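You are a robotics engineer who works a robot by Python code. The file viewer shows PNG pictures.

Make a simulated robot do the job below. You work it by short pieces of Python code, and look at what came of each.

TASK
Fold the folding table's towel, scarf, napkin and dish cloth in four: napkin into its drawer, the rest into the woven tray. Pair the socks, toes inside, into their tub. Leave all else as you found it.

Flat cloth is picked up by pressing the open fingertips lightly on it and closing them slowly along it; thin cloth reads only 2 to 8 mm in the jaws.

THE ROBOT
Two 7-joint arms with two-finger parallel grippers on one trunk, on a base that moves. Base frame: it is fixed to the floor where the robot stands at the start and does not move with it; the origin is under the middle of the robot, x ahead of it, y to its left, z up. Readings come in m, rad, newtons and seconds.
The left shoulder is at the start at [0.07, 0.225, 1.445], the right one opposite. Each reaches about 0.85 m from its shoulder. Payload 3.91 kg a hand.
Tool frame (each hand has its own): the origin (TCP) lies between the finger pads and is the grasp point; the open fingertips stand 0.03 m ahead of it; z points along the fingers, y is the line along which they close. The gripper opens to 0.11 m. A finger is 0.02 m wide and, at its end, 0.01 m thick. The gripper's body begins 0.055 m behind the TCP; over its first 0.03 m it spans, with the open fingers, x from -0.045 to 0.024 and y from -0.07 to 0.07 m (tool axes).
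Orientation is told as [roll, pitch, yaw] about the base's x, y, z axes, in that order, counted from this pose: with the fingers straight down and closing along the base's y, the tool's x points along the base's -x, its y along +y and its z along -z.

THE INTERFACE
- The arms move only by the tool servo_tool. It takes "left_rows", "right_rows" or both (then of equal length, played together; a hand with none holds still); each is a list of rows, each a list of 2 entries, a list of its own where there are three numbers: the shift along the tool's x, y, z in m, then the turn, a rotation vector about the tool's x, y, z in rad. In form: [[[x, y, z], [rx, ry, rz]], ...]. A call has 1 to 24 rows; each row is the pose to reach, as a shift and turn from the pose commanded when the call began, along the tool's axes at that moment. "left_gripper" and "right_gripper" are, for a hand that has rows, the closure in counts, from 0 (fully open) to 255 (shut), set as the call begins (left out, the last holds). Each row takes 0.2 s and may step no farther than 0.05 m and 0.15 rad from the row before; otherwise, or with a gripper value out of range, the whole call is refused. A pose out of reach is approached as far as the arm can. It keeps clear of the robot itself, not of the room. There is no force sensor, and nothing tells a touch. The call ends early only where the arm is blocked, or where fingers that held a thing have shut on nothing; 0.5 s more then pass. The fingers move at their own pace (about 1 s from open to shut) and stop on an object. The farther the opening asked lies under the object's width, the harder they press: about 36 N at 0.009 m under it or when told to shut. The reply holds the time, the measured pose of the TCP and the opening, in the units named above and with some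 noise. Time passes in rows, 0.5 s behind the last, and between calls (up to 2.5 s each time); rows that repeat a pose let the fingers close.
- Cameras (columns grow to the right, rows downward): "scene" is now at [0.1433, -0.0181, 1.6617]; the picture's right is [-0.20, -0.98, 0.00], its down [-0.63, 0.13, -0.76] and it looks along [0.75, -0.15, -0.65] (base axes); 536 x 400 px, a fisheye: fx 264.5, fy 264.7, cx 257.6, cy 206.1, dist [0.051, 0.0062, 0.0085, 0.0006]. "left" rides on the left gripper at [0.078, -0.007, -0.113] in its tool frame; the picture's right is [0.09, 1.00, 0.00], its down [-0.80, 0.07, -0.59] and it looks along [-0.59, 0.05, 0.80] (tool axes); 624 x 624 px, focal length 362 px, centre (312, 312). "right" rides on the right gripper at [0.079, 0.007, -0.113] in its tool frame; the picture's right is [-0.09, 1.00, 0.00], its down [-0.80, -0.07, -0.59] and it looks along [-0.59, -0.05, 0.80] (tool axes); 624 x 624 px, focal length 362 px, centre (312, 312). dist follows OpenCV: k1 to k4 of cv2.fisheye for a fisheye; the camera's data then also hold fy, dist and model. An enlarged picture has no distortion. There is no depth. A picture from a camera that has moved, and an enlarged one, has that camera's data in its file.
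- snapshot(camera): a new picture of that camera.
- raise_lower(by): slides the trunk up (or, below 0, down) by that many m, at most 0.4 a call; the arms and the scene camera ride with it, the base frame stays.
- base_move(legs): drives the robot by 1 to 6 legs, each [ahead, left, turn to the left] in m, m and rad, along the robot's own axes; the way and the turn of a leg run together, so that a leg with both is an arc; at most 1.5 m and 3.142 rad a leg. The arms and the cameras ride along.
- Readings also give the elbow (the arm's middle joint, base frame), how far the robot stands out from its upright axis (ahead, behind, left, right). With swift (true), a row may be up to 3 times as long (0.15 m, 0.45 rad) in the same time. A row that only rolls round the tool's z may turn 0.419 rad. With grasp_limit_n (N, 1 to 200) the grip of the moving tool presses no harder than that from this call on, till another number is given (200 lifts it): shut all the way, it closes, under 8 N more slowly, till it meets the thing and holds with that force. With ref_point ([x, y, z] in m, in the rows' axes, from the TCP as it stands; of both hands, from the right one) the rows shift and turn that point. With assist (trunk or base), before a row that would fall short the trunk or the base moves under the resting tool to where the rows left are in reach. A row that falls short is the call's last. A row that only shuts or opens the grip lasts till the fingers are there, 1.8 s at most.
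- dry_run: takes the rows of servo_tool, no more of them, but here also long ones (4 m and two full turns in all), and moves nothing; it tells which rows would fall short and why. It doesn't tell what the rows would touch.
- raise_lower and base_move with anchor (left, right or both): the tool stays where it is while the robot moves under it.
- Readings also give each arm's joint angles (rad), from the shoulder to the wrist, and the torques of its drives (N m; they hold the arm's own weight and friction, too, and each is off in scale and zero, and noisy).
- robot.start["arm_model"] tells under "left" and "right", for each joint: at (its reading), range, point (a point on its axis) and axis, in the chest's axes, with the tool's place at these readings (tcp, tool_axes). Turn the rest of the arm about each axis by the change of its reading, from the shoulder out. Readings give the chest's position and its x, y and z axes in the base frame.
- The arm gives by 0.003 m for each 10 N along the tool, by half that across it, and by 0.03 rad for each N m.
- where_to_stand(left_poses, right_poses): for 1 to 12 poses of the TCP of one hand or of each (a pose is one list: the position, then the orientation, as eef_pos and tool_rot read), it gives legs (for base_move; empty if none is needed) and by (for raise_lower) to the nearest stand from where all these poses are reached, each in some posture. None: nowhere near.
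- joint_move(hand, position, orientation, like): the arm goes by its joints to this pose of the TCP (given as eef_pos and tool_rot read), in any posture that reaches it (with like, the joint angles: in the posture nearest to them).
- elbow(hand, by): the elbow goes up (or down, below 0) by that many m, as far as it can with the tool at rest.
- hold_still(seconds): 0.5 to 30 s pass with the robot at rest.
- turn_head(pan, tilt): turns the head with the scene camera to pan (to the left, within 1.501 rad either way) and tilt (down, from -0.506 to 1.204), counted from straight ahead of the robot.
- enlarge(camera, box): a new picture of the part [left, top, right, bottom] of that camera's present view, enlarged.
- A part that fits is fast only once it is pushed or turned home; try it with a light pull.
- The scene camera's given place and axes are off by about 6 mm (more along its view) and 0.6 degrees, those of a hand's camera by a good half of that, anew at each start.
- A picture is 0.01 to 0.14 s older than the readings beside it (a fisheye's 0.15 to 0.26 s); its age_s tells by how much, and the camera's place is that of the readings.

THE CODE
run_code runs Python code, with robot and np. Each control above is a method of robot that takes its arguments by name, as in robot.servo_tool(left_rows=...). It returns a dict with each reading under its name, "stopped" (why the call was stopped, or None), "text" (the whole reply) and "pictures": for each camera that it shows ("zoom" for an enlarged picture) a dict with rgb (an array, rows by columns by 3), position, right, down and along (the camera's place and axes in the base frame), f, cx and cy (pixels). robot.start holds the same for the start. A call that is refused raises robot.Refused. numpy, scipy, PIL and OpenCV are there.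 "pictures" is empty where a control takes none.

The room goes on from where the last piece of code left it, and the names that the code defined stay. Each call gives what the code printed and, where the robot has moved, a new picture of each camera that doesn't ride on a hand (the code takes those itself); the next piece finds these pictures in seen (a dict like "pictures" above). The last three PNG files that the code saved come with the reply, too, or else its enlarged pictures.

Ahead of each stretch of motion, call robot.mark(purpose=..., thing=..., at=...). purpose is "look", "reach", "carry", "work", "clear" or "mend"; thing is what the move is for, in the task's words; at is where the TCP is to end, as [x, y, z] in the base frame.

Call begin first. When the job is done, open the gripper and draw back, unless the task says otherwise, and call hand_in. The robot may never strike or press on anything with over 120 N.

Request:
begin()

```text
The code runs in /workdir/runs/start0.
time: 0.0
left_eef_pos: [0.5331, 0.178, 1.018]
left_tool_rot: [0.0, 0.002, 0.0]
left_opening: 0.1099
left_joint angles: [0.305, -0.079, 0.045, 1.442, -0.478, -1.765, 0.45]
left_joint torques: [12.9, -1.0, -0.77, 7.21, -0.02, -0.02, 0.09]
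left_elbow: [0.179, 0.202, 1.166]
right_eef_pos: [0.431, -0.2766, 0.9691]
right_tool_rot: [0.002, 0.002, -0.002]
right_opening: 0.1099
right_joint angles: [-0.059, -0.024, 0.178, 1.735, -0.117, -1.672, -0.059]
right_joint torques: [7.77, 0.72, 0.29, 7.3, -0.14, -0.01, -0.04]
right_elbow: [0.072, -0.221, 1.144]
trunk travel left (down, up): [-0.94, 0.0]
robot x, y, heading: [-0.0013, -0.0019, -0.002]
stands out: [0.58, 0.26, 0.28, 0.35]
chest position: [0.0048, -0.0004, 1.4448]
chest axes: [[1.0, 0.0, -0.0034], [0.0, 1.0, 0.0003], [0.0034, -0.0003, 1.0]]
head pan, tilt: [-0.199, 0.7]
at 0 s; pictures: scene
```

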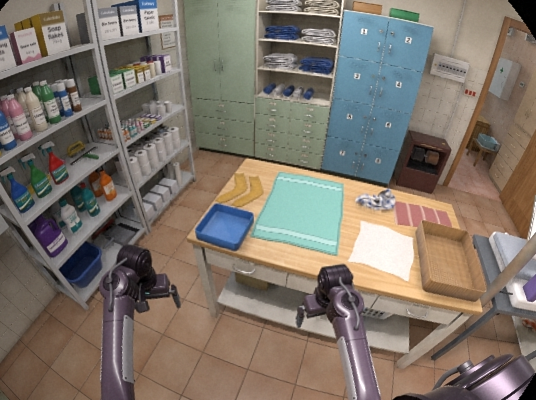

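```python
from PIL import Image
import cv2, json
print({k:(v if k!='pictures' else 0) for k,v in robot.start.items() if k!='text'})
s=robot.snapshot(camera='scene')
p=s['pictures']['scene']
print({k:v for k,v in p.items() if k!='rgb'})
z=robot.enlarge(camera='scene',box=[180,140,500,380])
print({k:v for k,v in z['pictures']['zoom'].items() if k!='rgb'}, z['pictures']['zoom']['rgb'].shape)
z=robot.enlarge(camera='scene',box=[340,180,490,310])
z=robot.enlarge(camera='scene',box=[190,160,350,290])
```

```text
{'stopped': None, 'time': 0.0, 'left_eef_pos': [0.5331, 0.178, 1.018], 'left_tool_rot': [0.0, 0.002, 0.0], 'left_opening': 0.1099, 'left_joint angles': [0.305, -0.079, 0.045, 1.442, -0.478, -1.765, 0.45], 'left_joint torques': [12.9, -1.0, -0.77, 7.21, -0.02, -0.02, 0.09], 'left_elbow': [0.179, 0.202, 1.166], 'right_eef_pos': [0.431, -0.2766, 0.9691], 'right_tool_rot': [0.002, 0.002, -0.002], 'right_opening': 0.1099, 'right_joint angles': [-0.059, -0.024, 0.178, 1.735, -0.117, -1.672, -0.059], 'right_joint torques': [7.77, 0.72, 0.29, 7.3, -0.14, -0.01, -0.04], 'right_elbow': [0.072, -0.221, 1.144], 'trunk travel left (down, up)': [-0.94, 0.0], 'robot x, y, heading': [-0.0013, -0.0019, -0.002], 'stands out': [0.58, 0.26, 0.28, 0.35], 'chest position': [0.0048, -0.0004, 1.4448], 'chest axes': [[1.0, 0.0, -0.0034], [0.0, 1.0, 0.0003], [0.0034, -0.0003, 1.0]], 'head pan, tilt': [-0.199, 0.7], 'pictures': 0, 'arm_model': {'left': {'at': [0.30561, -0.07889, 0.0452, 1.44234, -0.47839, -1.76435, 0.45099], 'range': [[-1.15192, 2.96706], [-0.40143, 2.56563], [-2.56563, 2.56563], [0.03491, 2.51327], [-1.46608, 1.46608], [-2.00713, 2.00713], [-3.00197, 3.00197]], 'point': [[0.0652, 0.1554, 0.0004], [0.0652, 0.2254, 0.0003], [0.0924, 0.2183, -0.0851], [0.1751, 0.2026, -0.2785], [0.4591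, 0.2108, -0.2479], [0.5252, 0.1787, -0.2331], [0.5255, 0.1787, -0.2881]], 'axis': [[0.0, -1.0, 0.0003], [0.9526, 0.0001, 0.3041], [-0.3031, 0.0791, 0.9497], [0.0191, -0.9958, 0.089], [-0.1785, 0.0842, 0.9803], [-0.4359, -0.9, -0.0021], [-0.0055, 0.0003, 1.0]], 'slides': [False, False, False, False, False, False, False], 'tcp': [0.5263, 0.1787, -0.4231], 'tool_axes': [[-1.0, 0.0002, -0.0055], [0.0002, 1.0, -0.0003], [0.0055, -0.0003, -1.0]]}, 'right': {'at': [-0.05882, -0.02461, 0.1775, 1.73398, -0.11781, -1.67133, -0.05969], 'range': [[-1.15192, 2.96706], [-0.40143, 2.56563], [-2.56563, 2.56563], [0.03491, 2.51327], [-1.46608, 1.46608], [-2.00713, 2.00713], [-3.00197, 3.00197]], 'point': [[0.0652, -0.1546, 0.0005], [0.0652, -0.2246, 0.0005], [0.0602, -0.2224, -0.0894], [0.0682, -0.2208, -0.3001], [0.3491, -0.2717, -0.2904], [0.4236, -0.2762, -0.2825], [0.4238, -0.2762, -0.3375]], 'axis': [[0.0, -1.0, 0.0003], [-0.9985, 0.0, 0.0555], [-0.0555, 0.0243, -0.9982], [-0.1776, -0.984, -0.0141], [0.1049, -0.0047, -0.9945], [-0.0614, -0.9981, -0.0017], [0.0048, 0.0014, -1.0]], 'slides': [False, False, False, False, False, False, False], 'tcp': [0.4245, -0.276, -0.4725], 'tool_axes': [[-1.0, 0.0018, -0.0048], [0.0018, 1.0, 0.0014], [0.0048, 0.0014, -1.0]]}}}
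{'position': array([ 0.1433, -0.0181,  1.6617]), 'right': array([-1.969e-01, -9.804e-01,  4.000e-04]), 'down': array([-0.6337,  0.127 , -0.7631]), 'along': array([ 0.7481, -0.1505, -0.6463]), 'f': 264.5, 'cx': 257.6, 'cy': 206.1, 'fy': 264.7, 'dist': array([0.051 , 0.0062, 0.0085, 0.0006]), 'model': 'fisheye', 'age_s': 0.184}
{'position': array([ 0.1433, -0.0181,  1.6617]), 'right': array([-1.969e-01, -9.804e-01,  4.000e-04]), 'down': array([-0.6337,  0.127 , -0.7631]), 'along': array([ 0.7481, -0.1505, -0.6463]), 'f': 305.4, 'cx': 104.8, 'cy': 164.3, 'age_s': 0.184} (536, 536, 3)
at 0 s; pictures: 003_zoom.png, 004_zoom.png, 005_zoom.png
```

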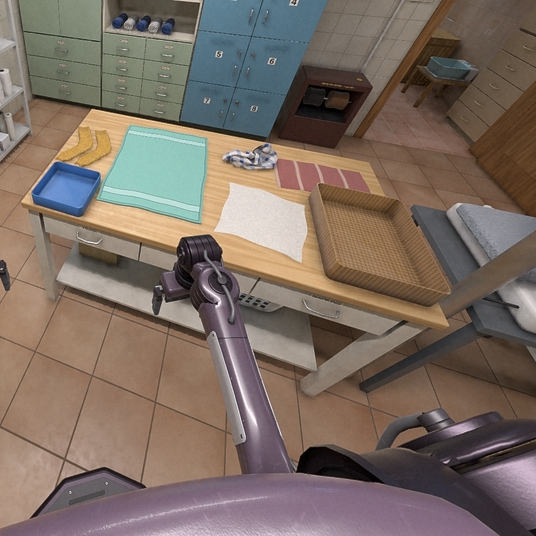

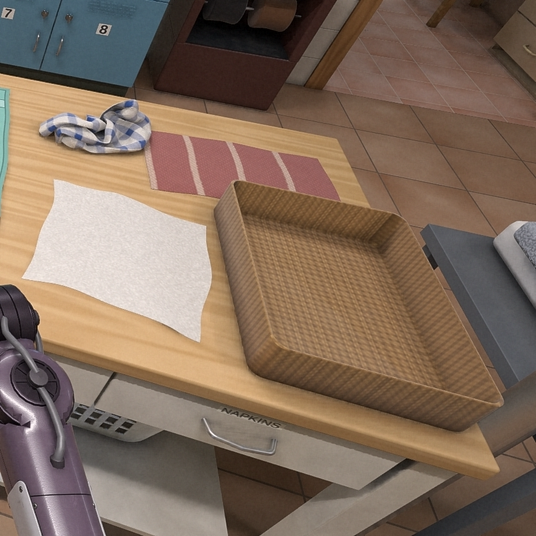

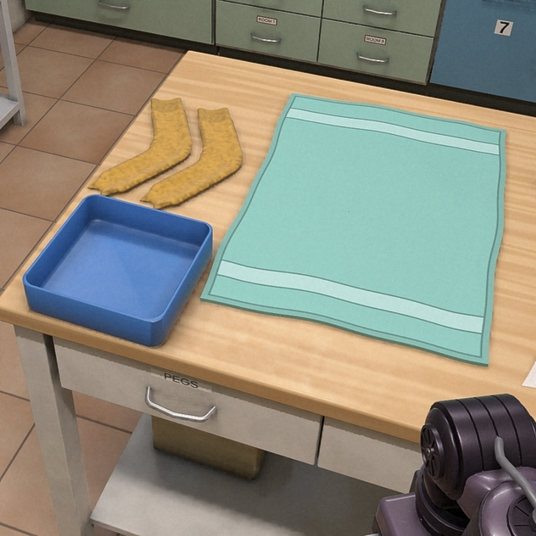

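```python
z=robot.enlarge(camera='scene',box=[350,180,410,225])
z=robot.enlarge(camera='scene',box=[385,185,465,245])
z=robot.enlarge(camera='scene',box=[205,165,275,220])
```

```text
at 0 s; pictures: 006_zoom.png, 007_zoom.png, 008_zoom.png
```

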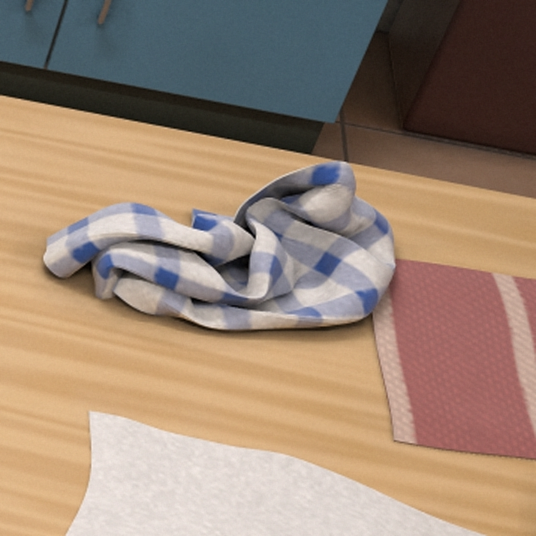

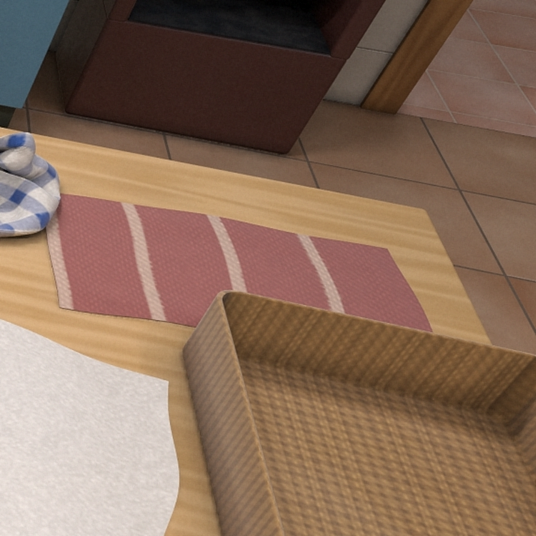

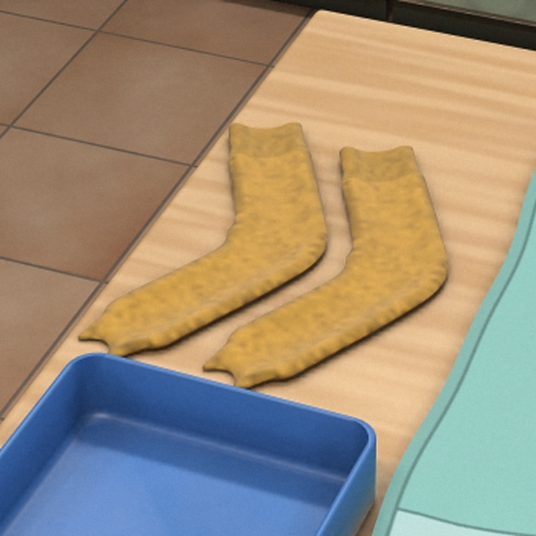

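```python
z=robot.enlarge(camera='scene',box=[270,250,400,350])
z=robot.enlarge(camera='scene',box=[400,200,536,380])
z=robot.enlarge(camera='scene',box=[0,0,536,400])
```

```text
at 0 s; pictures: 009_zoom.png, 010_zoom.png, 011_zoom.png
```

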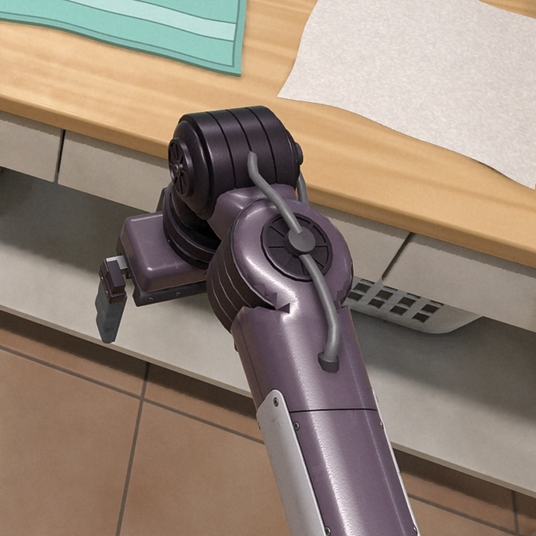

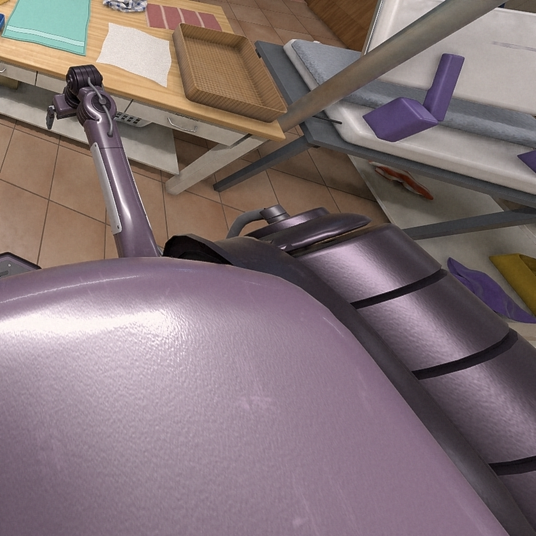

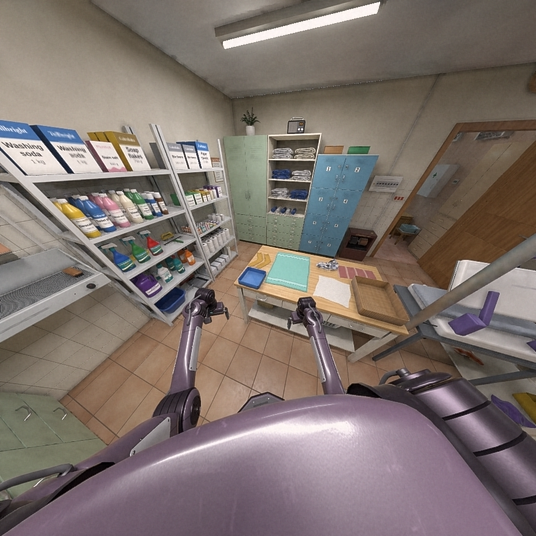

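```python
from scipy.spatial.transform import Rotation as Rot
def ray(p,u,v):
    x=(u-p['cx'])/p['f']; y=(v-p['cy'])/p.get('fy',p['f'])
    if p.get('model')=='fisheye':
        td=np.hypot(x,y); k=p['dist']; t=td
        for _ in range(20):
            t=td/(1+k[0]*t**2+k[1]*t**4+k[2]*t**6+k[3]*t**8)
        s=np.sin(t)/max(td,1e-9); d=np.array([x*s,y*s,np.cos(t)])
    else: d=np.array([x,y,1.])
    d=d[0]*np.array(p['right'])+d[1]*np.array(p['down'])+d[2]*np.array(p['along'])
    return np.array(p['position']),d/np.linalg.norm(d)
def onz(p,u,v,z):
    o,d=ray(p,u,v); return o+d*(z-o[2])/d[2]
def proj(p,X):
    X=np.asarray(X,float); D=X-np.array(p['position'])
    x=D@np.array(p['right']);y=D@np.array(p['down']);z=D@np.array(p['along'])
    if p.get('model')=='fisheye':
        r=np.hypot(x,y); t=np.arctan2(r,z);k=p['dist']
        td=t*(1+k[0]*t**2+k[1]*t**4+k[2]*t**6+k[3]*t**8); s=td/np.maximum(r,1e-9)
        return np.stack([p['cx']+p['f']*x*s,p['cy']+p['fy']*y*s],-1)
    z=np.where(z>1e-6,z,1e-6)
    return np.stack([p['cx']+p['f']*x/z,p['cy']+p['f']*y/z],-1)
def tri(obs):
    A=np.zeros((3,3));b=np.zeros(3);R=[]
    for p,u,v in obs:
        o,d=ray(p,u,v);M=np.eye(3)-np.outer(d,d);A+=M;b+=M@o;R.append((o,M))
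    X=np.linalg.solve(A,b)
    return X,[float(np.linalg.norm(M@(X-o))) for o,M in R]
def snap(c): return robot.snapshot(camera=c)['pictures'][c]
def zoom(c,box): return robot.enlarge(camera=c,box=[float(b) for b in box])['pictures']['zoom']
def save(p,n): Image.fromarray(p['rgb'] if isinstance(p,dict) else p).save(n)
np.set_printoptions(precision=4,suppress=True,linewidth=150)
S0=snap('scene');L0=snap('left');R0=snap('right')
save(L0,'l.png');save(R0,'r.png')
for q in (L0,R0): print({k:v for k,v in q.items() if k!='rgb'})
```

```text
{'position': array([0.4552, 0.1715, 1.1308]), 'right': array([-0.0877,  0.9961, -0.    ]), 'down': array([0.801 , 0.0705, 0.5945]), 'along': array([ 0.5922,  0.052 , -0.8041]), 'f': 362.4, 'cx': 312.0, 'cy': 312.0, 'age_s': 0.116}
{'position': array([ 0.3532, -0.2697,  1.0805]), 'right': array([0.0901, 0.996 , 0.0016]), 'down': array([ 0.8012, -0.0734,  0.5938]), 'along': array([ 0.5915, -0.0522, -0.8047]), 'f': 362.4, 'cx': 312.0, 'cy': 312.0, 'age_s': 0.105}
at 0 s; pictures: l.png, r.png
```

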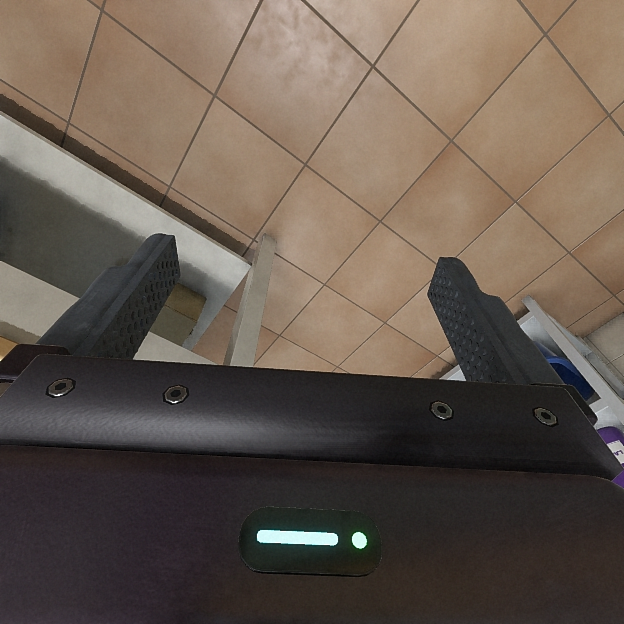

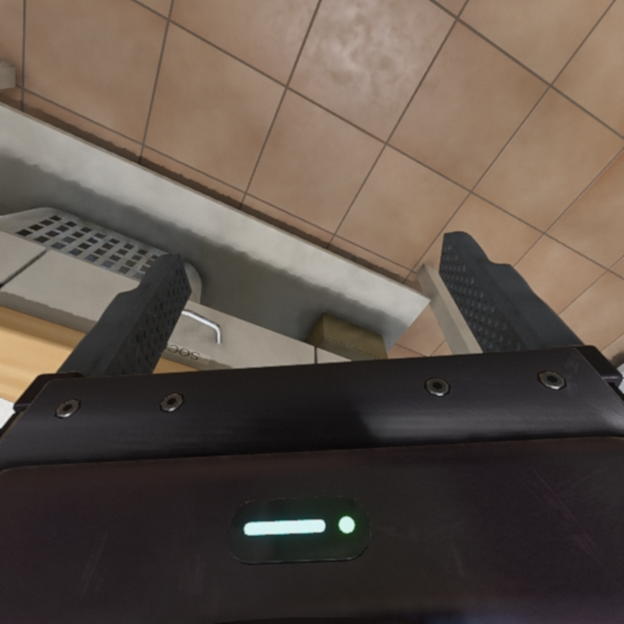

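```python
Z1=zoom('scene',[170,200,300,330])
Z2=zoom('right',[100,250,300,400])
Z3=zoom('scene',[380,290,470,380])
for q in (Z1,Z2,Z3): print({k:v for k,v in q.items() if k in('f','cx','cy')})
```

```text
{'f': 992.9, 'cx': 363.5, 'cy': 23.2}
{'f': 1130.8, 'cx': 661.4, 'cy': 271.4}
{'f': 839.8, 'cx': -426.8, 'cy': -272.1}
at 0 s; pictures: 015_zoom.png, 016_zoom.png, 017_zoom.png
```

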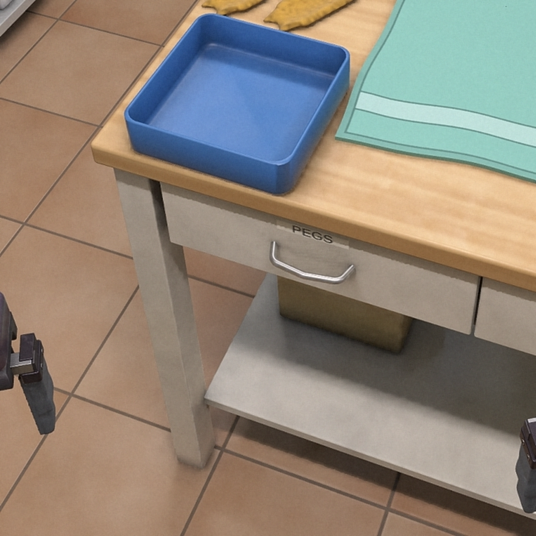

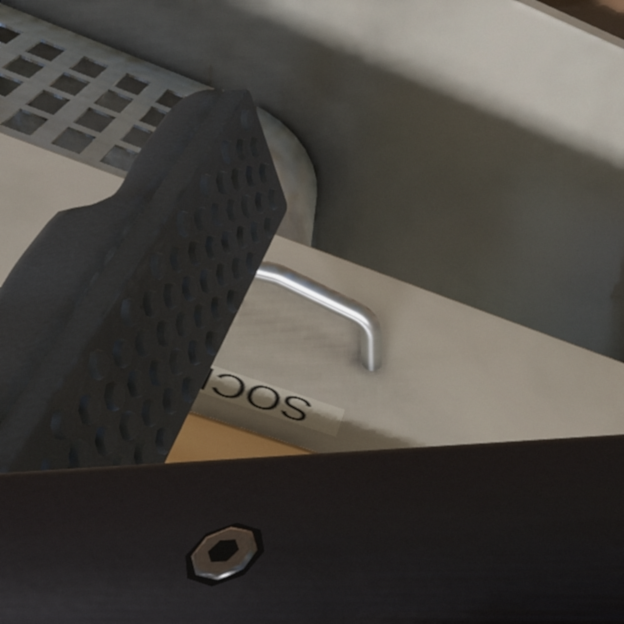

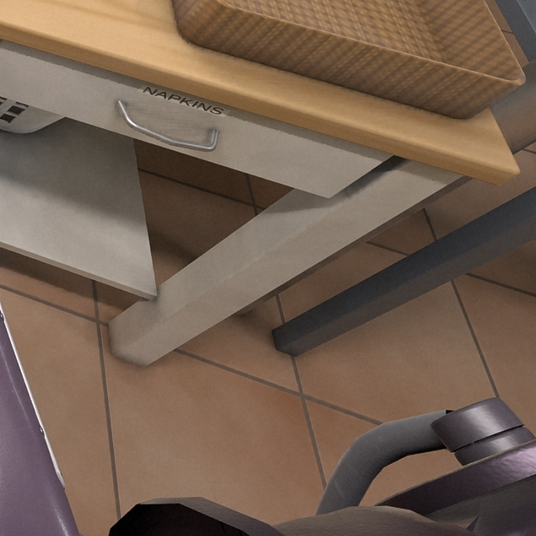

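```python
f1=onz(Z1,203,468,0); f2=onz(Z3,143,366,0)
print(f1,f2,np.linalg.norm(f1-f2), np.degrees(np.arctan2(*(f1-f2)[[1,0]])))
# drawer gap bottom (Z1 474,334) and right cam (315,364 approx top..)
print(tri([(Z1,472,334),(R0,314,346)]))
for z in (0.7,0.75,0.8,0.85,0.9):
    print(z,[onz(S0,u,v,z)[:2] for u,v in [(187,236),(484,313),(247,158),(455,203)]], onz(Z1,93,145,z)[:2],onz(Z3,519,172,z)[:2])
```

```text
[0.9774 0.091  0.    ] [ 0.3236 -0.993   0.    ] 1.2659018460429299 58.90382683018958
(array([ 0.8092, -0.2988,  0.5585]), [0.010388099413983765, 0.010388099413983817])
0.7 [array([1.097, 0.155]), array([ 0.3086, -1.1116]), array([ 1.8004, -0.2729]), array([ 1.0251, -1.5627])] [1.0842 0.1537] [ 0.3186 -1.1064]
0.75 [array([1.0474, 0.146 ]), array([ 0.3   , -1.0547]), array([ 1.7142, -0.2596]), array([ 0.9792, -1.4824])] [1.0353 0.1447] [ 0.3094 -1.0498]
0.8 [array([0.9979, 0.137 ]), array([ 0.2914, -0.9979]), array([ 1.6281, -0.2464]), array([ 0.9334, -1.4021])] [0.9864 0.1358] [ 0.3003 -0.9932]
0.85 [array([0.9483, 0.128 ]), array([ 0.2828, -0.941 ]), array([ 1.5419, -0.2331]), array([ 0.8876, -1.3218])] [0.9374 0.1269] [ 0.2912 -0.9366]
0.9 [array([0.8987, 0.119 ]), array([ 0.2742, -0.8842]), array([ 1.4558, -0.2199]), array([ 0.8417, -1.2415])] [0.8885 0.1179] [ 0.2821 -0.88  ]
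at 0 s; pictures: none, as the robot has not moved
```

```python
from PIL import ImageDraw
TH=np.radians(-31.6); TO=np.array([0.665,-0.44,0.0]); ZT=0.775
def Rz(a): return np.array([[np.cos(a),-np.sin(a),0],[np.sin(a),np.cos(a),0],[0,0,1.]])
def T2B(p): return np.asarray(p,float)@Rz(TH).T+TO
def B2T(p): return (np.asarray(p,float)-TO)@Rz(TH)
def ortho(ps,xr,yr,z=None,res=0.001,grid=0.1,name='o.png',marks=(),lines=()):
    # table frame: up = +X, left = +Y
    if z is None: z=ZT
    if isinstance(ps,dict): ps=[ps]
    xs=np.arange(xr[1],xr[0],-res); ys=np.arange(yr[1],yr[0],-res)
    X,Y=np.meshgrid(xs,ys,indexing='ij'); P=T2B(np.stack([X,Y,np.full_like(X,z)],-1))
    out=np.zeros(X.shape+(3,),np.uint8)
    for p in ps:
        uv=proj(p,P).astype(np.float32); h,w=p['rgb'].shape[:2]
        im=cv2.remap(np.ascontiguousarray(p['rgb']),uv[...,0],uv[...,1],cv2.INTER_CUBIC)
        m=(uv[...,0]>=0)&(uv[...,0]<=w-1)&(uv[...,1]>=0)&(uv[...,1]<=h-1)
        out[m]=im[m]
    raw=out.copy()
    I=Image.fromarray(out); d=ImageDraw.Draw(I,'RGBA')
    if grid:
        for x in np.arange(np.ceil(xr[0]/grid)*grid,xr[1],grid):
            r=(xr[1]-x)/res; d.line([(0,r),(out.shape[1],r)],fill=(0,0,0,60)); d.text((2,r-11),'%.2f'%x,fill=(255,0,0,255))
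        for y in np.arange(np.ceil(yr[0]/grid)*grid,yr[1],grid):
            c=(yr[1]-y)/res; d.line([(c,0),(c,out.shape[0])],fill=(0,0,0,60)); d.text((c+2,2),'%.2f'%y,fill=(255,0,0,255))
    for m in marks:
        c=(yr[1]-m[1])/res; r=(xr[1]-m[0])/res; d.ellipse([c-3,r-3,c+3,r+3],outline=(255,0,255,255))
    for l in lines:
        d.line([((yr[1]-m[1])/res,(xr[1]-m[0])/res) for m in l],fill=(255,0,255,255))
    if name: I.save(name)
    return raw
Za=zoom('scene',[180,150,350,300]);Zb=zoom('scene',[330,170,500,320])
_=ortho([S0,Zb,Za],(-0.3,1.0),(-1.0,0.9),res=0.0016)
_=ortho([S0],(-1.5,2.6),(-2.0,2.0),z=0,res=0.005,grid=0.5,name='o2.png')
```

```text
at 0 s; pictures: o.png, o2.png
```

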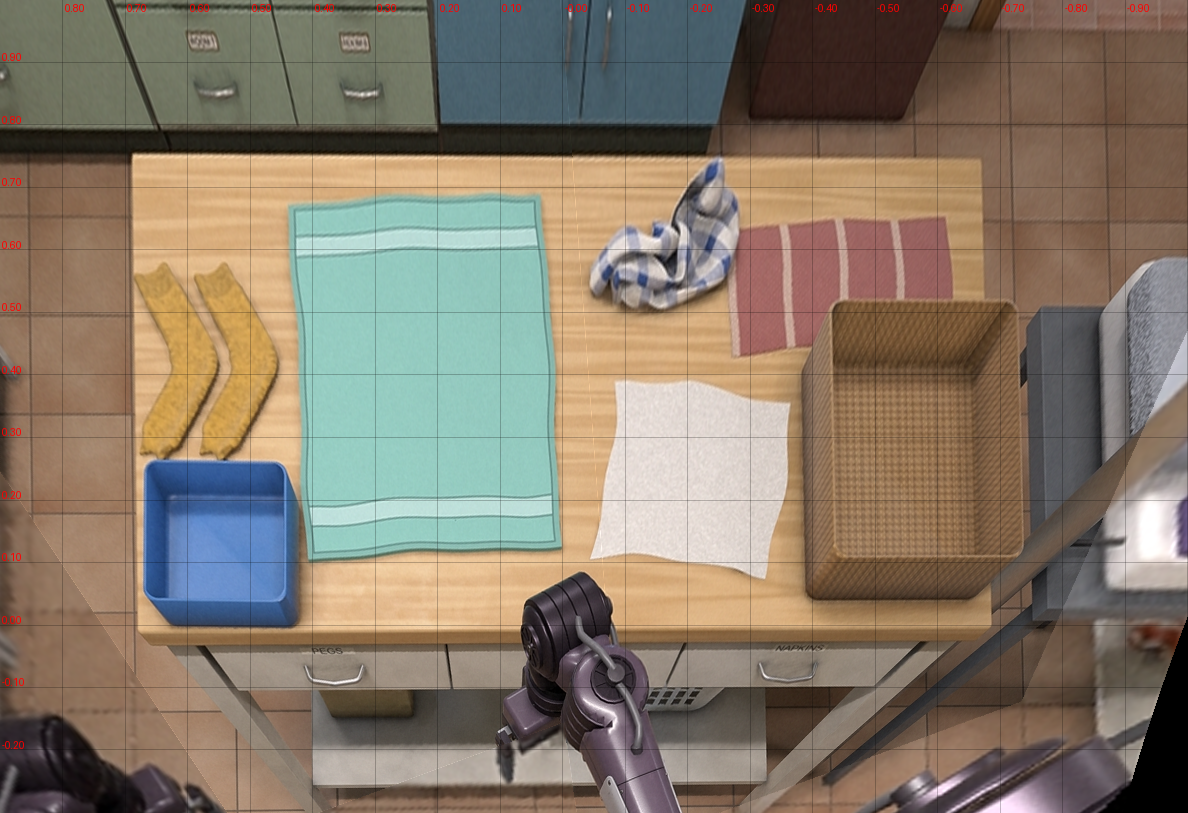

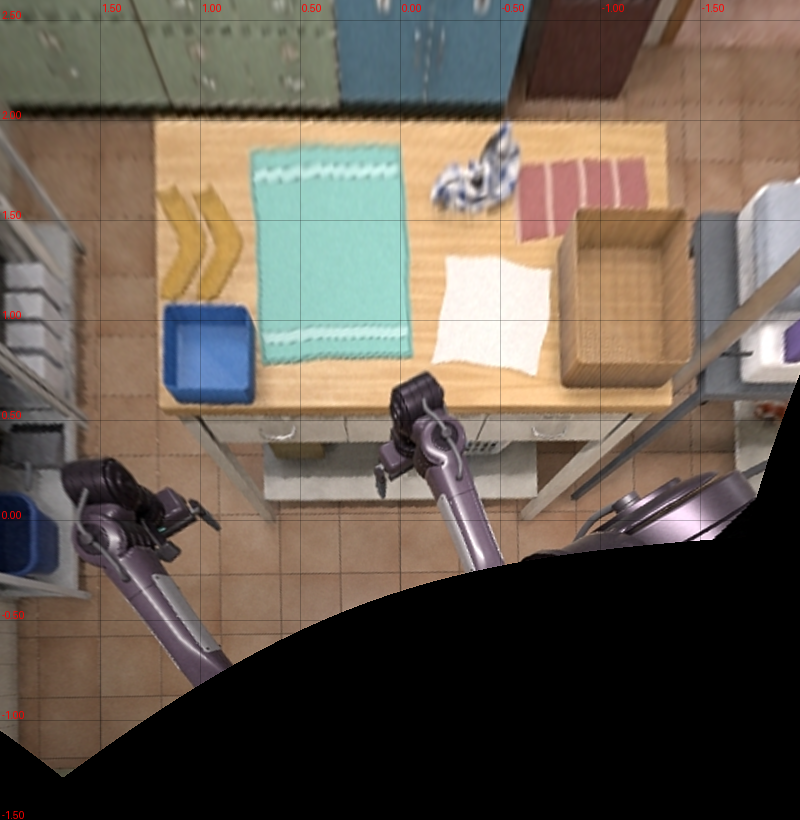

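```python
Zr=zoom('scene',[400,200,536,380])
print('post foot',B2T(onz(Z3,238,318,0)),'grey leg',B2T(onz(Z3,285,352,0)),'legs',B2T(f1),B2T(f2))
_=ortho([Zr],(-1.5,1.0),(-2.2,0.3),z=0,res=0.004,grid=0.25,name='o2.png')
AM=robot.start['arm_model']
def fk(h,q,allp=False):
    m=AM[h];R=np.eye(3);t=np.zeros(3);pts=[];axs=[]
    for i in range(7):
        p=R@np.array(m['point'][i])+t;a=R@np.array(m['axis'][i]);a/=np.linalg.norm(a)
        pts.append(p);axs.append(a)
        Ri=Rot.from_rotvec(a*(q[i]-m['at'][i])).as_matrix()
        R=Ri@R;t=Ri@(t-p)+p
    P=R@np.array(m['tcp'])+t;Rt=R@np.array(m['tool_axes']).T
    return (P,Rt,np.array(pts),np.array(axs)) if allp else (P,Rt)
for h in('left','right'):
    print(h,fk(h,np.zeros(7),True))
```

```text
post foot [ 0.1272 -0.8083  0.    ] grey leg [ 0.1    -0.8699  0.    ] legs [-0.0121  0.6159  0.    ] [-0.001  -0.6499  0.    ]
left (array([ 0.068 ,  0.2252, -0.8496]), array([[-1.    ,  0.0002,  0.0033],
       [ 0.0002,  1.    , -0.0002],
       [-0.0033, -0.0002, -1.    ]]), array([[ 0.0652,  0.1554,  0.0004],
       [ 0.0652,  0.2254,  0.0003],
       [ 0.0654,  0.2254, -0.0896],
       [ 0.0861,  0.2253, -0.2995],
       [ 0.067 ,  0.2253, -0.5846],
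       [ 0.0673,  0.2252, -0.6596],
       [ 0.0675,  0.2252, -0.7146]]), array([[ 0.    , -1.    ,  0.0003],
       [ 1.    ,  0.    ,  0.0034],
       [-0.0033,  0.0003,  1.    ],
       [-0.    , -1.    ,  0.0003],
       [ 1.    , -0.    ,  0.0033],
       [-0.    , -1.    ,  0.0003],
       [-0.0033,  0.0002,  1.    ]]))
right (array([ 0.068 , -0.2249, -0.8495]), array([[-1.    , -0.0001,  0.0034],
       [-0.0001,  1.    , -0.0003],
       [-0.0034, -0.0003, -1.    ]]), array([[ 0.0652, -0.1546,  0.0005],
       [ 0.0652, -0.2246,  0.0005],
       [ 0.0655, -0.2246, -0.0896],
       [ 0.0862, -0.2247, -0.2994],
       [ 0.0671, -0.2248, -0.5844],
       [ 0.0673, -0.2247, -0.6595],
       [ 0.0675, -0.2248, -0.7145]]), array([[ 0.    , -1.    ,  0.0003],
       [-1.    , -0.    , -0.0033],
       [ 0.0033, -0.0003, -1.    ],
       [ 0.    , -1.    ,  0.0003],
       [-1.    , -0.0001, -0.0033],
       [ 0.0001, -1.    ,  0.0003],
       [ 0.0034, -0.0003, -1.    ]]))
at 0 s; pictures: o2.png
```

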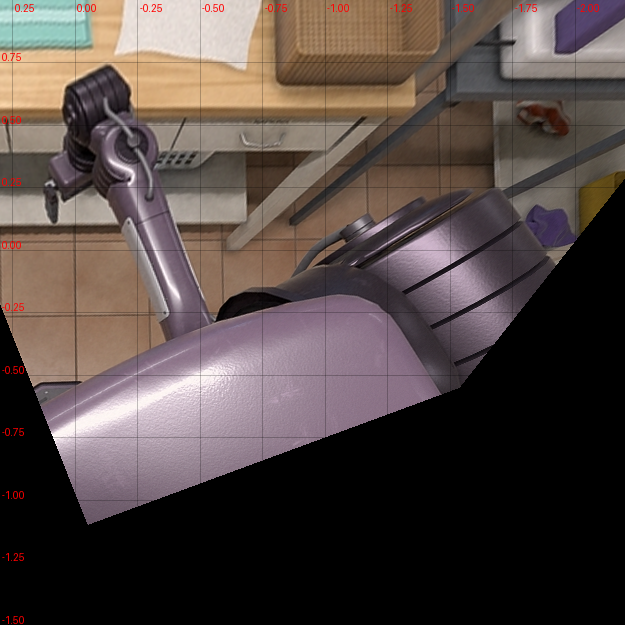

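```python
ST=dict(robot.start)
def upd(r):
    for k,v in r.items():
        if k not in('pictures','text','arm_model'): ST[k]=v
    if r.get('stopped'): print('STOPPED:',r['stopped'])
    return r
def baseT():
    x,y,h=ST['robot x, y, heading']; p=B2T([x,y,0]); return np.array([p[0],p[1],h-TH])
def leg_to(cur,tgt):
    d=Rz(-cur[2])[:2,:2]@(np.array(tgt[:2])-cur[:2]); th=(tgt[2]-cur[2]+np.pi)%(2*np.pi)-np.pi
    if abs(th)>1e-4:
        V=np.array([[np.sin(th),-(1-np.cos(th))],[1-np.cos(th),np.sin(th)]])/th; d=np.linalg.solve(V,d)
    return [float(d[0]),float(d[1]),float(th)]
def drive(*tg,**kw):
    cur=baseT();legs=[]
    for t in tg: legs.append(leg_to(cur,t)); cur=np.array(t,float)
    r=upd(robot.base_move(legs=legs,**kw)); print('legs',np.round(legs,3),'base',baseT()); return r
def mark(purpose,thing,atT): robot.mark(purpose=purpose,thing=thing,at=[float(v) for v in T2B(atT)])
mark('reach','towel',[0.395,0.39,0.81])
r=drive([-0.30,0.215,0])
print(r['text'])
r=upd(robot.turn_head(pan=0.0,tilt=1.0))
S1=r['pictures']['scene']
```

```text
legs [[ 0.537  0.05  -0.55 ]] base [-0.2931  0.218  -0.0095]
time: 4.2
left_eef_pos: [1.0767, -0.2341, 1.019]
left_tool_rot: [0.0, 0.002, -0.56]
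left_opening: 0.1099
left_joint angles: [0.305, -0.08, 0.045, 1.443, -0.478, -1.766, 0.45]
left_joint torques: [13.57, -0.43, -1.06, 7.41, 0.1, -0.06, 0.09]
left_elbow: [0.791, -0.026, 1.166]
right_eef_pos: [0.7489, -0.5649, 0.9698]
right_tool_rot: [0.003, 0.002, -0.562]
right_opening: 0.1099
right_joint angles: [-0.059, -0.026, 0.178, 1.735, -0.119, -1.674, -0.061]
right_joint torques: [8.28, 1.32, 0.11, 7.18, -0.03, 0.04, -0.01]
right_elbow: [0.475, -0.328, 1.144]
trunk travel left (down, up): [-0.94, 0.0]
robot x, y, heading: [0.5296, -0.1008, -0.561]
stands out: [0.58, 0.26, 0.28, 0.35]
chest position: [0.5341, -0.1047, 1.4448]
chest axes: [[0.8475, -0.5307, -0.0022], [0.5307, 0.8476, 0.0004], [0.0016, -0.0015, 1.0]]
head pan, tilt: [-0.199, 0.7]
Traceback (most recent call last):
  File "code9", line 24, in <module>
    S1=r['pictures']['scene']
       ~~~~~~~~~~~~~^^^^^^^^^
KeyError: 'scene'
at 5 s; pictures: scene
```

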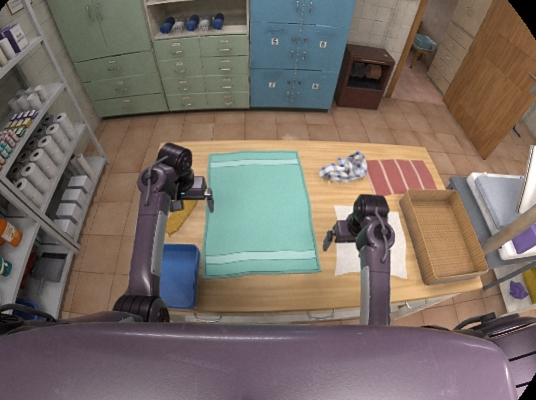

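```python
S1=snap('scene');L1=snap('left');R1=snap('right')
Z4=zoom('scene',[185,135,345,295]); Z5=zoom('scene',[310,130,500,300])
save(np.hstack([L1['rgb'],R1['rgb']]),'h.png'); save(np.hstack([Z4['rgb'],Z5['rgb']]),'z.png')
_=ortho([S1,Z5,Z4],(-0.2,0.85),(-0.9,0.8),res=0.0014)
print(ST['head pan, tilt'],B2T(S1['position']))
```

```text
[0.0, 0.998] [-0.1618  0.2162  1.6373]
at 5 s; pictures: h.png, z.png, o.png
```

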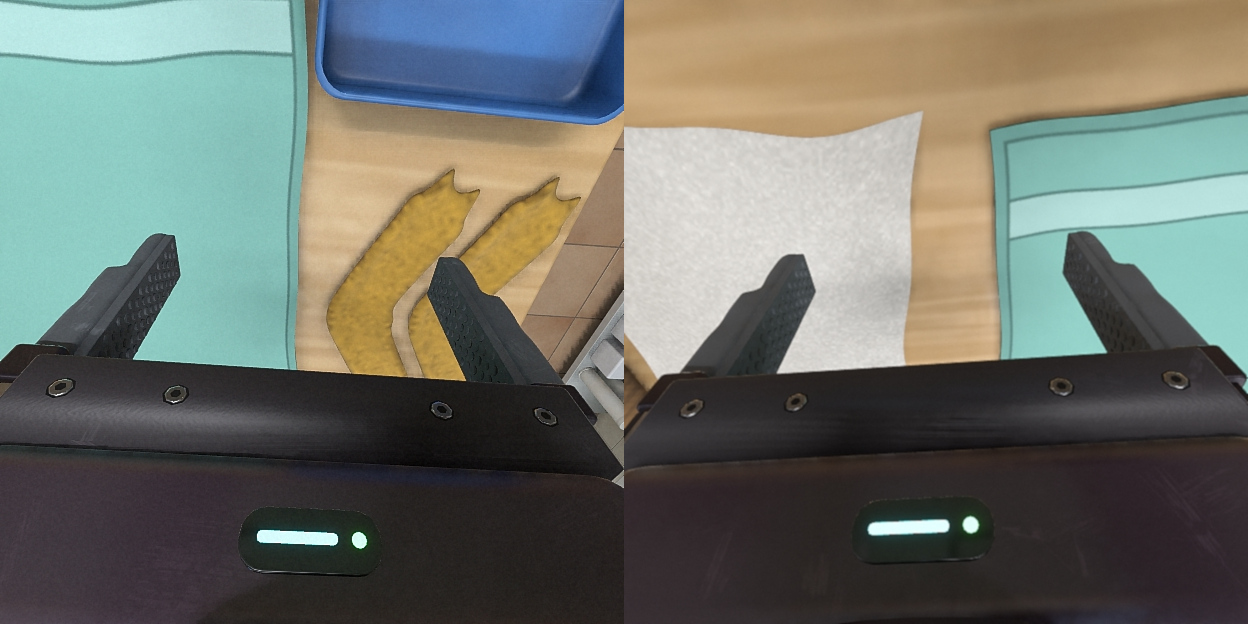

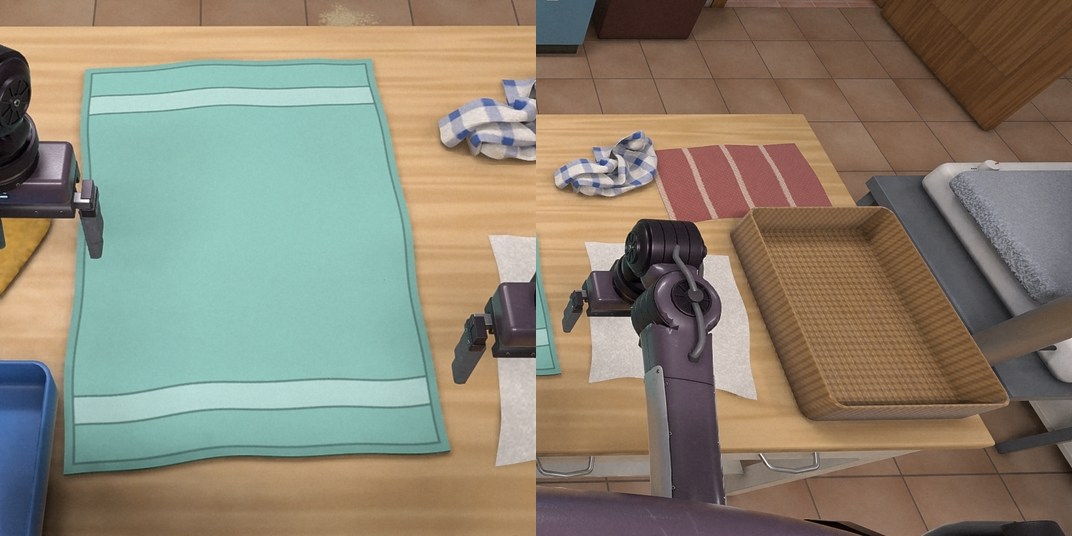

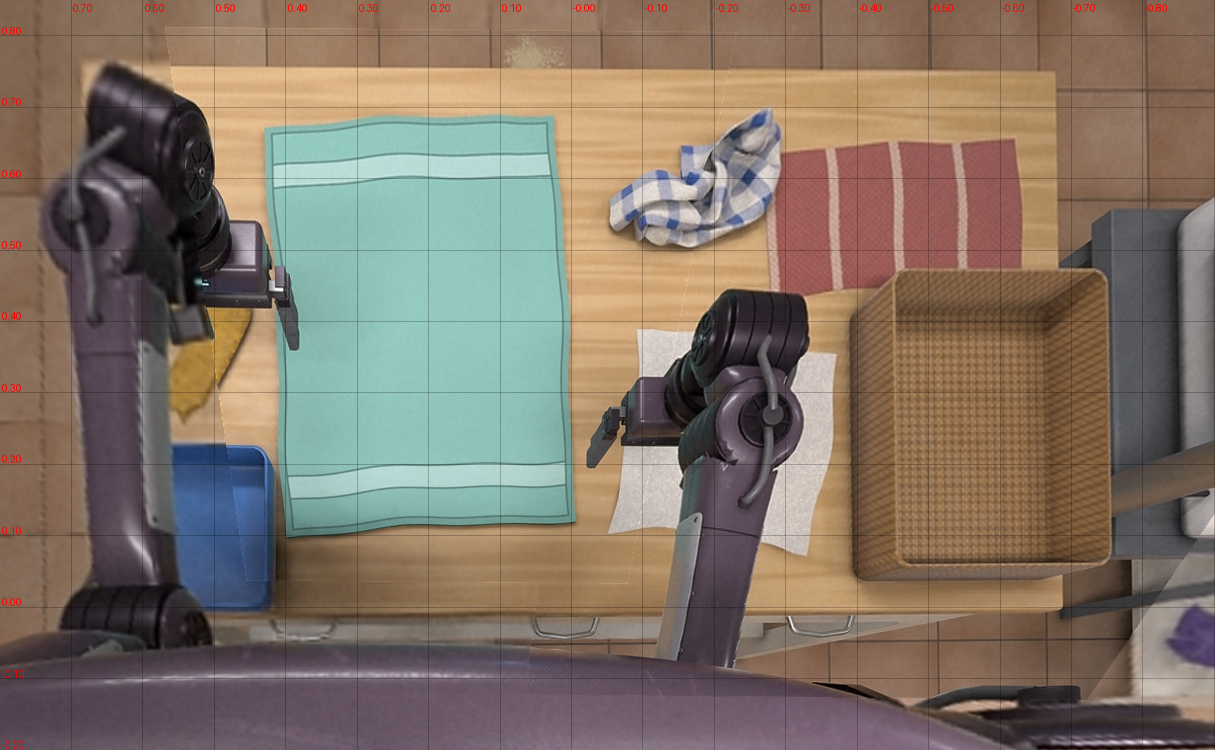

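```python
def toolR(rpy):
    return Rot.from_euler('xyz',rpy).as_matrix()@np.diag([-1.,1,-1])
def poseT(h):
    return B2T(ST[h+'_eef_pos']), Rz(-TH)@toolR(ST[h+'_tool_rot'])
def triT(obs):
    X,e=tri(obs); return np.round(B2T(X),4),np.round(e,4)
print('towel NR',triT([(R1,366,130),(Z4,451,452)]))
print('napkin NL',triT([(R1,299,111),(Z4,496,465)]))
def pixS(p,PT): return proj(p,T2B(PT))
# corners as seen in first top view
for nm,P,uv in [('tNR',(0.125,0.003),(451,452)),('tNL',(0.104,0.406),(64,474)),('tFL',(0.671,0.438),(84,69)),('tFR',(0.688,0.036),(372,59))]:
    a=pixS(Za,[P[0],P[1],0.775]); print(nm,triT([(Za,a[0],a[1]),(Z4,*uv)]))
# finger tips in scene picture
for h in('left','right'):
    P,R=poseT(h)
    for s in(1,-1):
        print(h,s,pixS(Z4,P+R@np.array([0,s*0.06,0.03])))
# sock toe: left cam and first scene
Zs=zoom('scene',[400,180,500,300]);
print('tray',[B2T(onz(Z5,u-536,v,0.855)) for u,v in [(750,208),(893,208),(1009,402),(828,404)]])
```

```text
towel NR (array([ 0.1246, -0.0139,  0.7482]), array([0.0025, 0.0025]))
napkin NL (array([ 0.1093, -0.0654,  0.7407]), array([0.0065, 0.0065]))
tNR (array([0.1116, 0.0015, 0.7921]), array([0.0034, 0.0034]))
tNL (array([0.0945, 0.399 , 0.7864]), array([0.0028, 0.0028]))
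tFL (array([0.6676, 0.4338, 0.7778]), array([0.0032, 0.0032]))
tFR (array([0.6674, 0.0327, 0.7916]), array([0.0049, 0.0049]))
left 1 [-18.2964 245.7591]
left -1 [112.5918 245.7615]
right 1 [481.8889 370.5654]
right -1 [615.1929 370.9317]
tray [array([ 0.4122, -0.3921,  0.855 ]), array([ 0.4099, -0.6651,  0.855 ]), array([ 0.0436, -0.6603,  0.855 ]), array([ 0.0429, -0.3837,  0.855 ])]
at 5 s; pictures: 029_zoom.png
```

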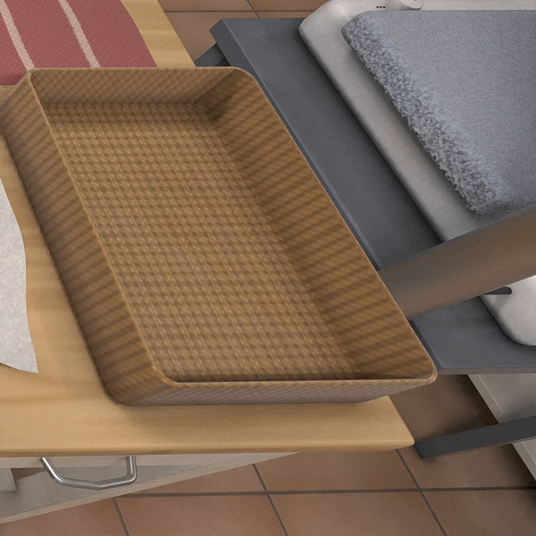

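```python
def drawtips(p,h,op=0.11,up=1):
    im=np.ascontiguousarray(p['rgb']).copy(); P,R=poseT(h)
    for s in(1,-1):
        for z in (0.03,0.0):
            pts=[pixS(p,P+R@np.array([x,s*(op/2+y),z])) for x,y in[(-.01,0),(.01,0),(.01,.01),(-.01,.01)]]
            cv2.polylines(im,[np.round(np.array(pts)*16).astype(np.int32)],True,(255,0,0),1,cv2.LINE_AA,4)
    return im
zl1=zoom('left',[90,210,230,350]);zl2=zoom('left',[400,230,540,370]);zr1=zoom('right',[90,230,230,370]);zr2=zoom('right',[410,210,550,350])
save(np.hstack([drawtips(zl1,'left'),drawtips(zl2,'left')]),'a.png');save(np.hstack([drawtips(zr1,'right'),drawtips(zr2,'right')]),'b.png')
zs1=zoom('scene',[190,180,235,225]);zs2=zoom('scene',[308,215,353,260])
save(np.hstack([drawtips(zs1,'left'),drawtips(zs2,'right')]),'c.png')
```

```text
at 5 s; pictures: a.png, b.png, c.png
```

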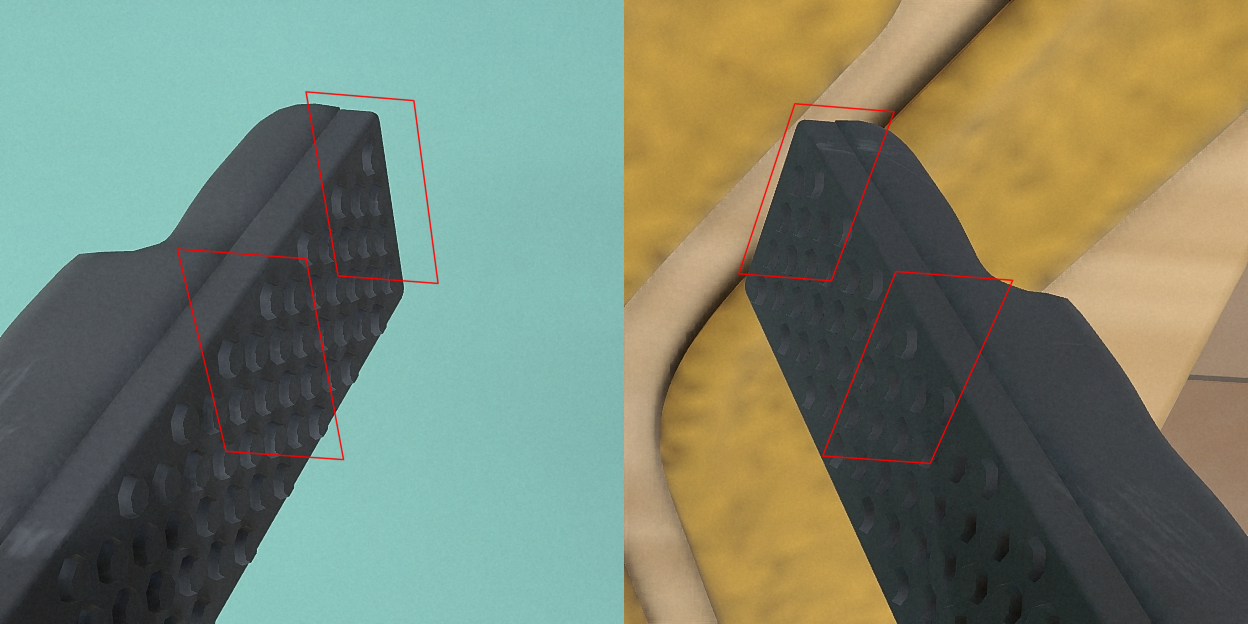

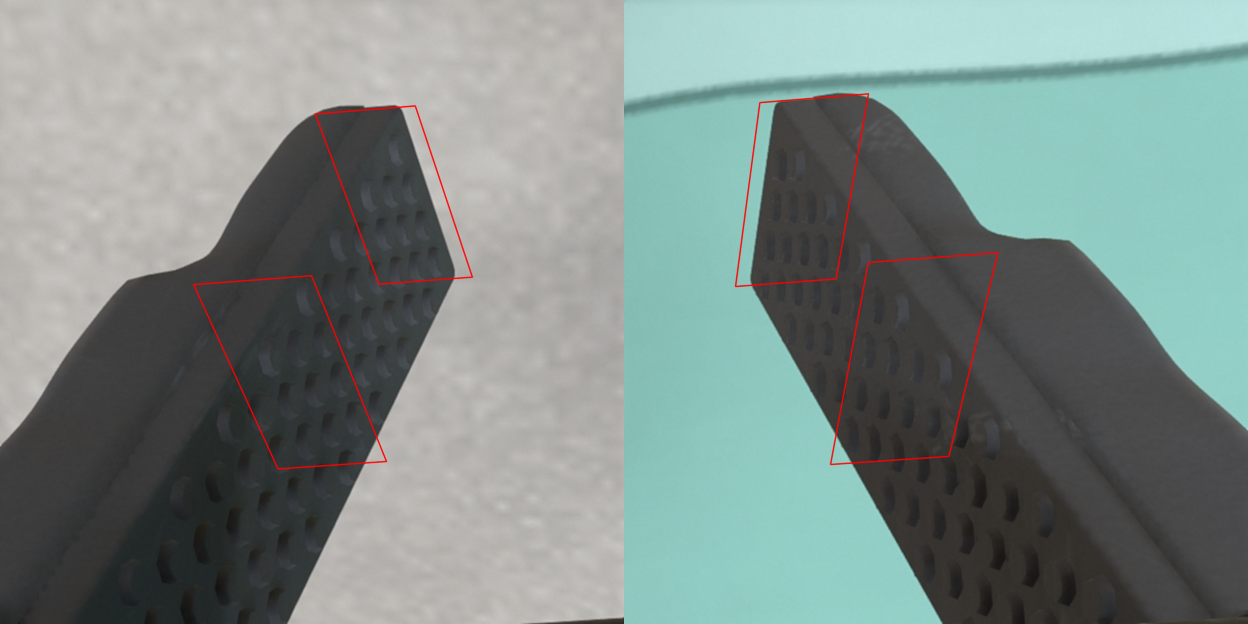

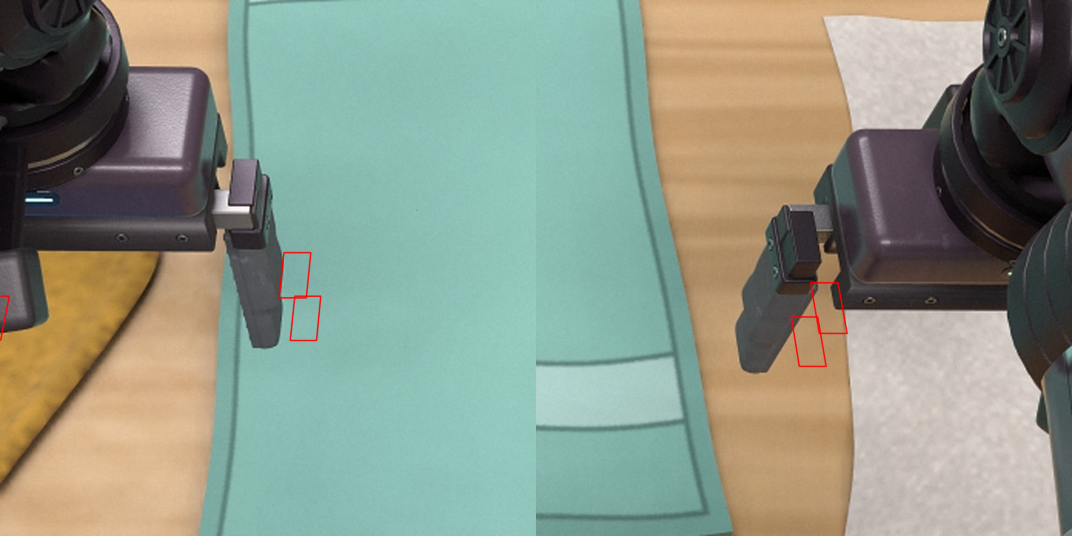

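```python
def crops(items,name,hw=20,k=5,cols=6):
    tiles=[]
    for lab,p,(u,v) in items:
        u=int(round(u));v=int(round(v))
        M=np.array([[k,0,-(u-hw)*k],[0,k,-(v-hw)*k]],float)
        t=cv2.warpAffine(np.ascontiguousarray(p['rgb']),M,(2*hw*k,2*hw*k),flags=cv2.INTER_CUBIC)
        I=Image.fromarray(t);d=ImageDraw.Draw(I,'RGBA');d.text((2,2),'%s %d,%d'%(lab,u,v),fill=(255,0,0,255))
        for j in range(-hw,hw+1,10):
            d.line([((hw+j)*k,0),((hw+j)*k,2*hw*k)],fill=(0,0,255,90 if j==0 else 35));d.line([(0,(hw+j)*k),(2*hw*k,(hw+j)*k)],fill=(0,0,255,90 if j==0 else 35))
        tiles.append(np.array(I))
    while len(tiles)%cols: tiles.append(np.zeros_like(tiles[0]))
    save(np.vstack([np.hstack(tiles[i:i+cols]) for i in range(0,len(tiles),cols)]),name)
it=[]
for nm,P in [('tNR',(0.125,0.003)),('tNL',(0.104,0.406)),('tFL',(0.671,0.438)),('tFR',(0.688,0.036)),('sock',(0.575,0.536)),('toe',(0.265,0.538))]:
    it.append((nm+' Za',Za,pixS(Za,[*P,0.775])))
for nm,P in [('nNL',(0.107,-0.046)),('nNR',(0.076,-0.324)),('nFR',(0.353,-0.363)),('nFL',(0.39,-0.085)),('sFR',(0.651,-0.611)),('sNL',(0.43,-0.274))]:
    it.append((nm+' Zb',Zb,pixS(Zb,[*P,0.775])))
it+=[('tNR Z4',Z4,(451,452)),('tNL Z4',Z4,(64,474)),('tFL Z4',Z4,(84,69)),('tFR Z4',Z4,(372,59)),('nNL Z4',Z4,(496,465)),('nFL Z4',Z4,(489,235))]
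it+=[('nNR Z5',Z5,(219,400)),('nFR Z5',Z5,(193,256)),('sFR Z5',Z5,(259,144)),('tNR R1',R1,(366,130)),('nNL R1',R1,(299,111)),('toe L1',L1,(454,168))]
it+=[('str L1',L1,(293,55)),('str Z4',Z4,(76,397)),('str R1',R1,(385,240)),('str Z4',Z4,(426,377)),('toe S1',S1,pixS(S1,[0.265,0.548,0.775]))]
crops(it,'a.png')
```

```text
at 5 s; pictures: a.png
```

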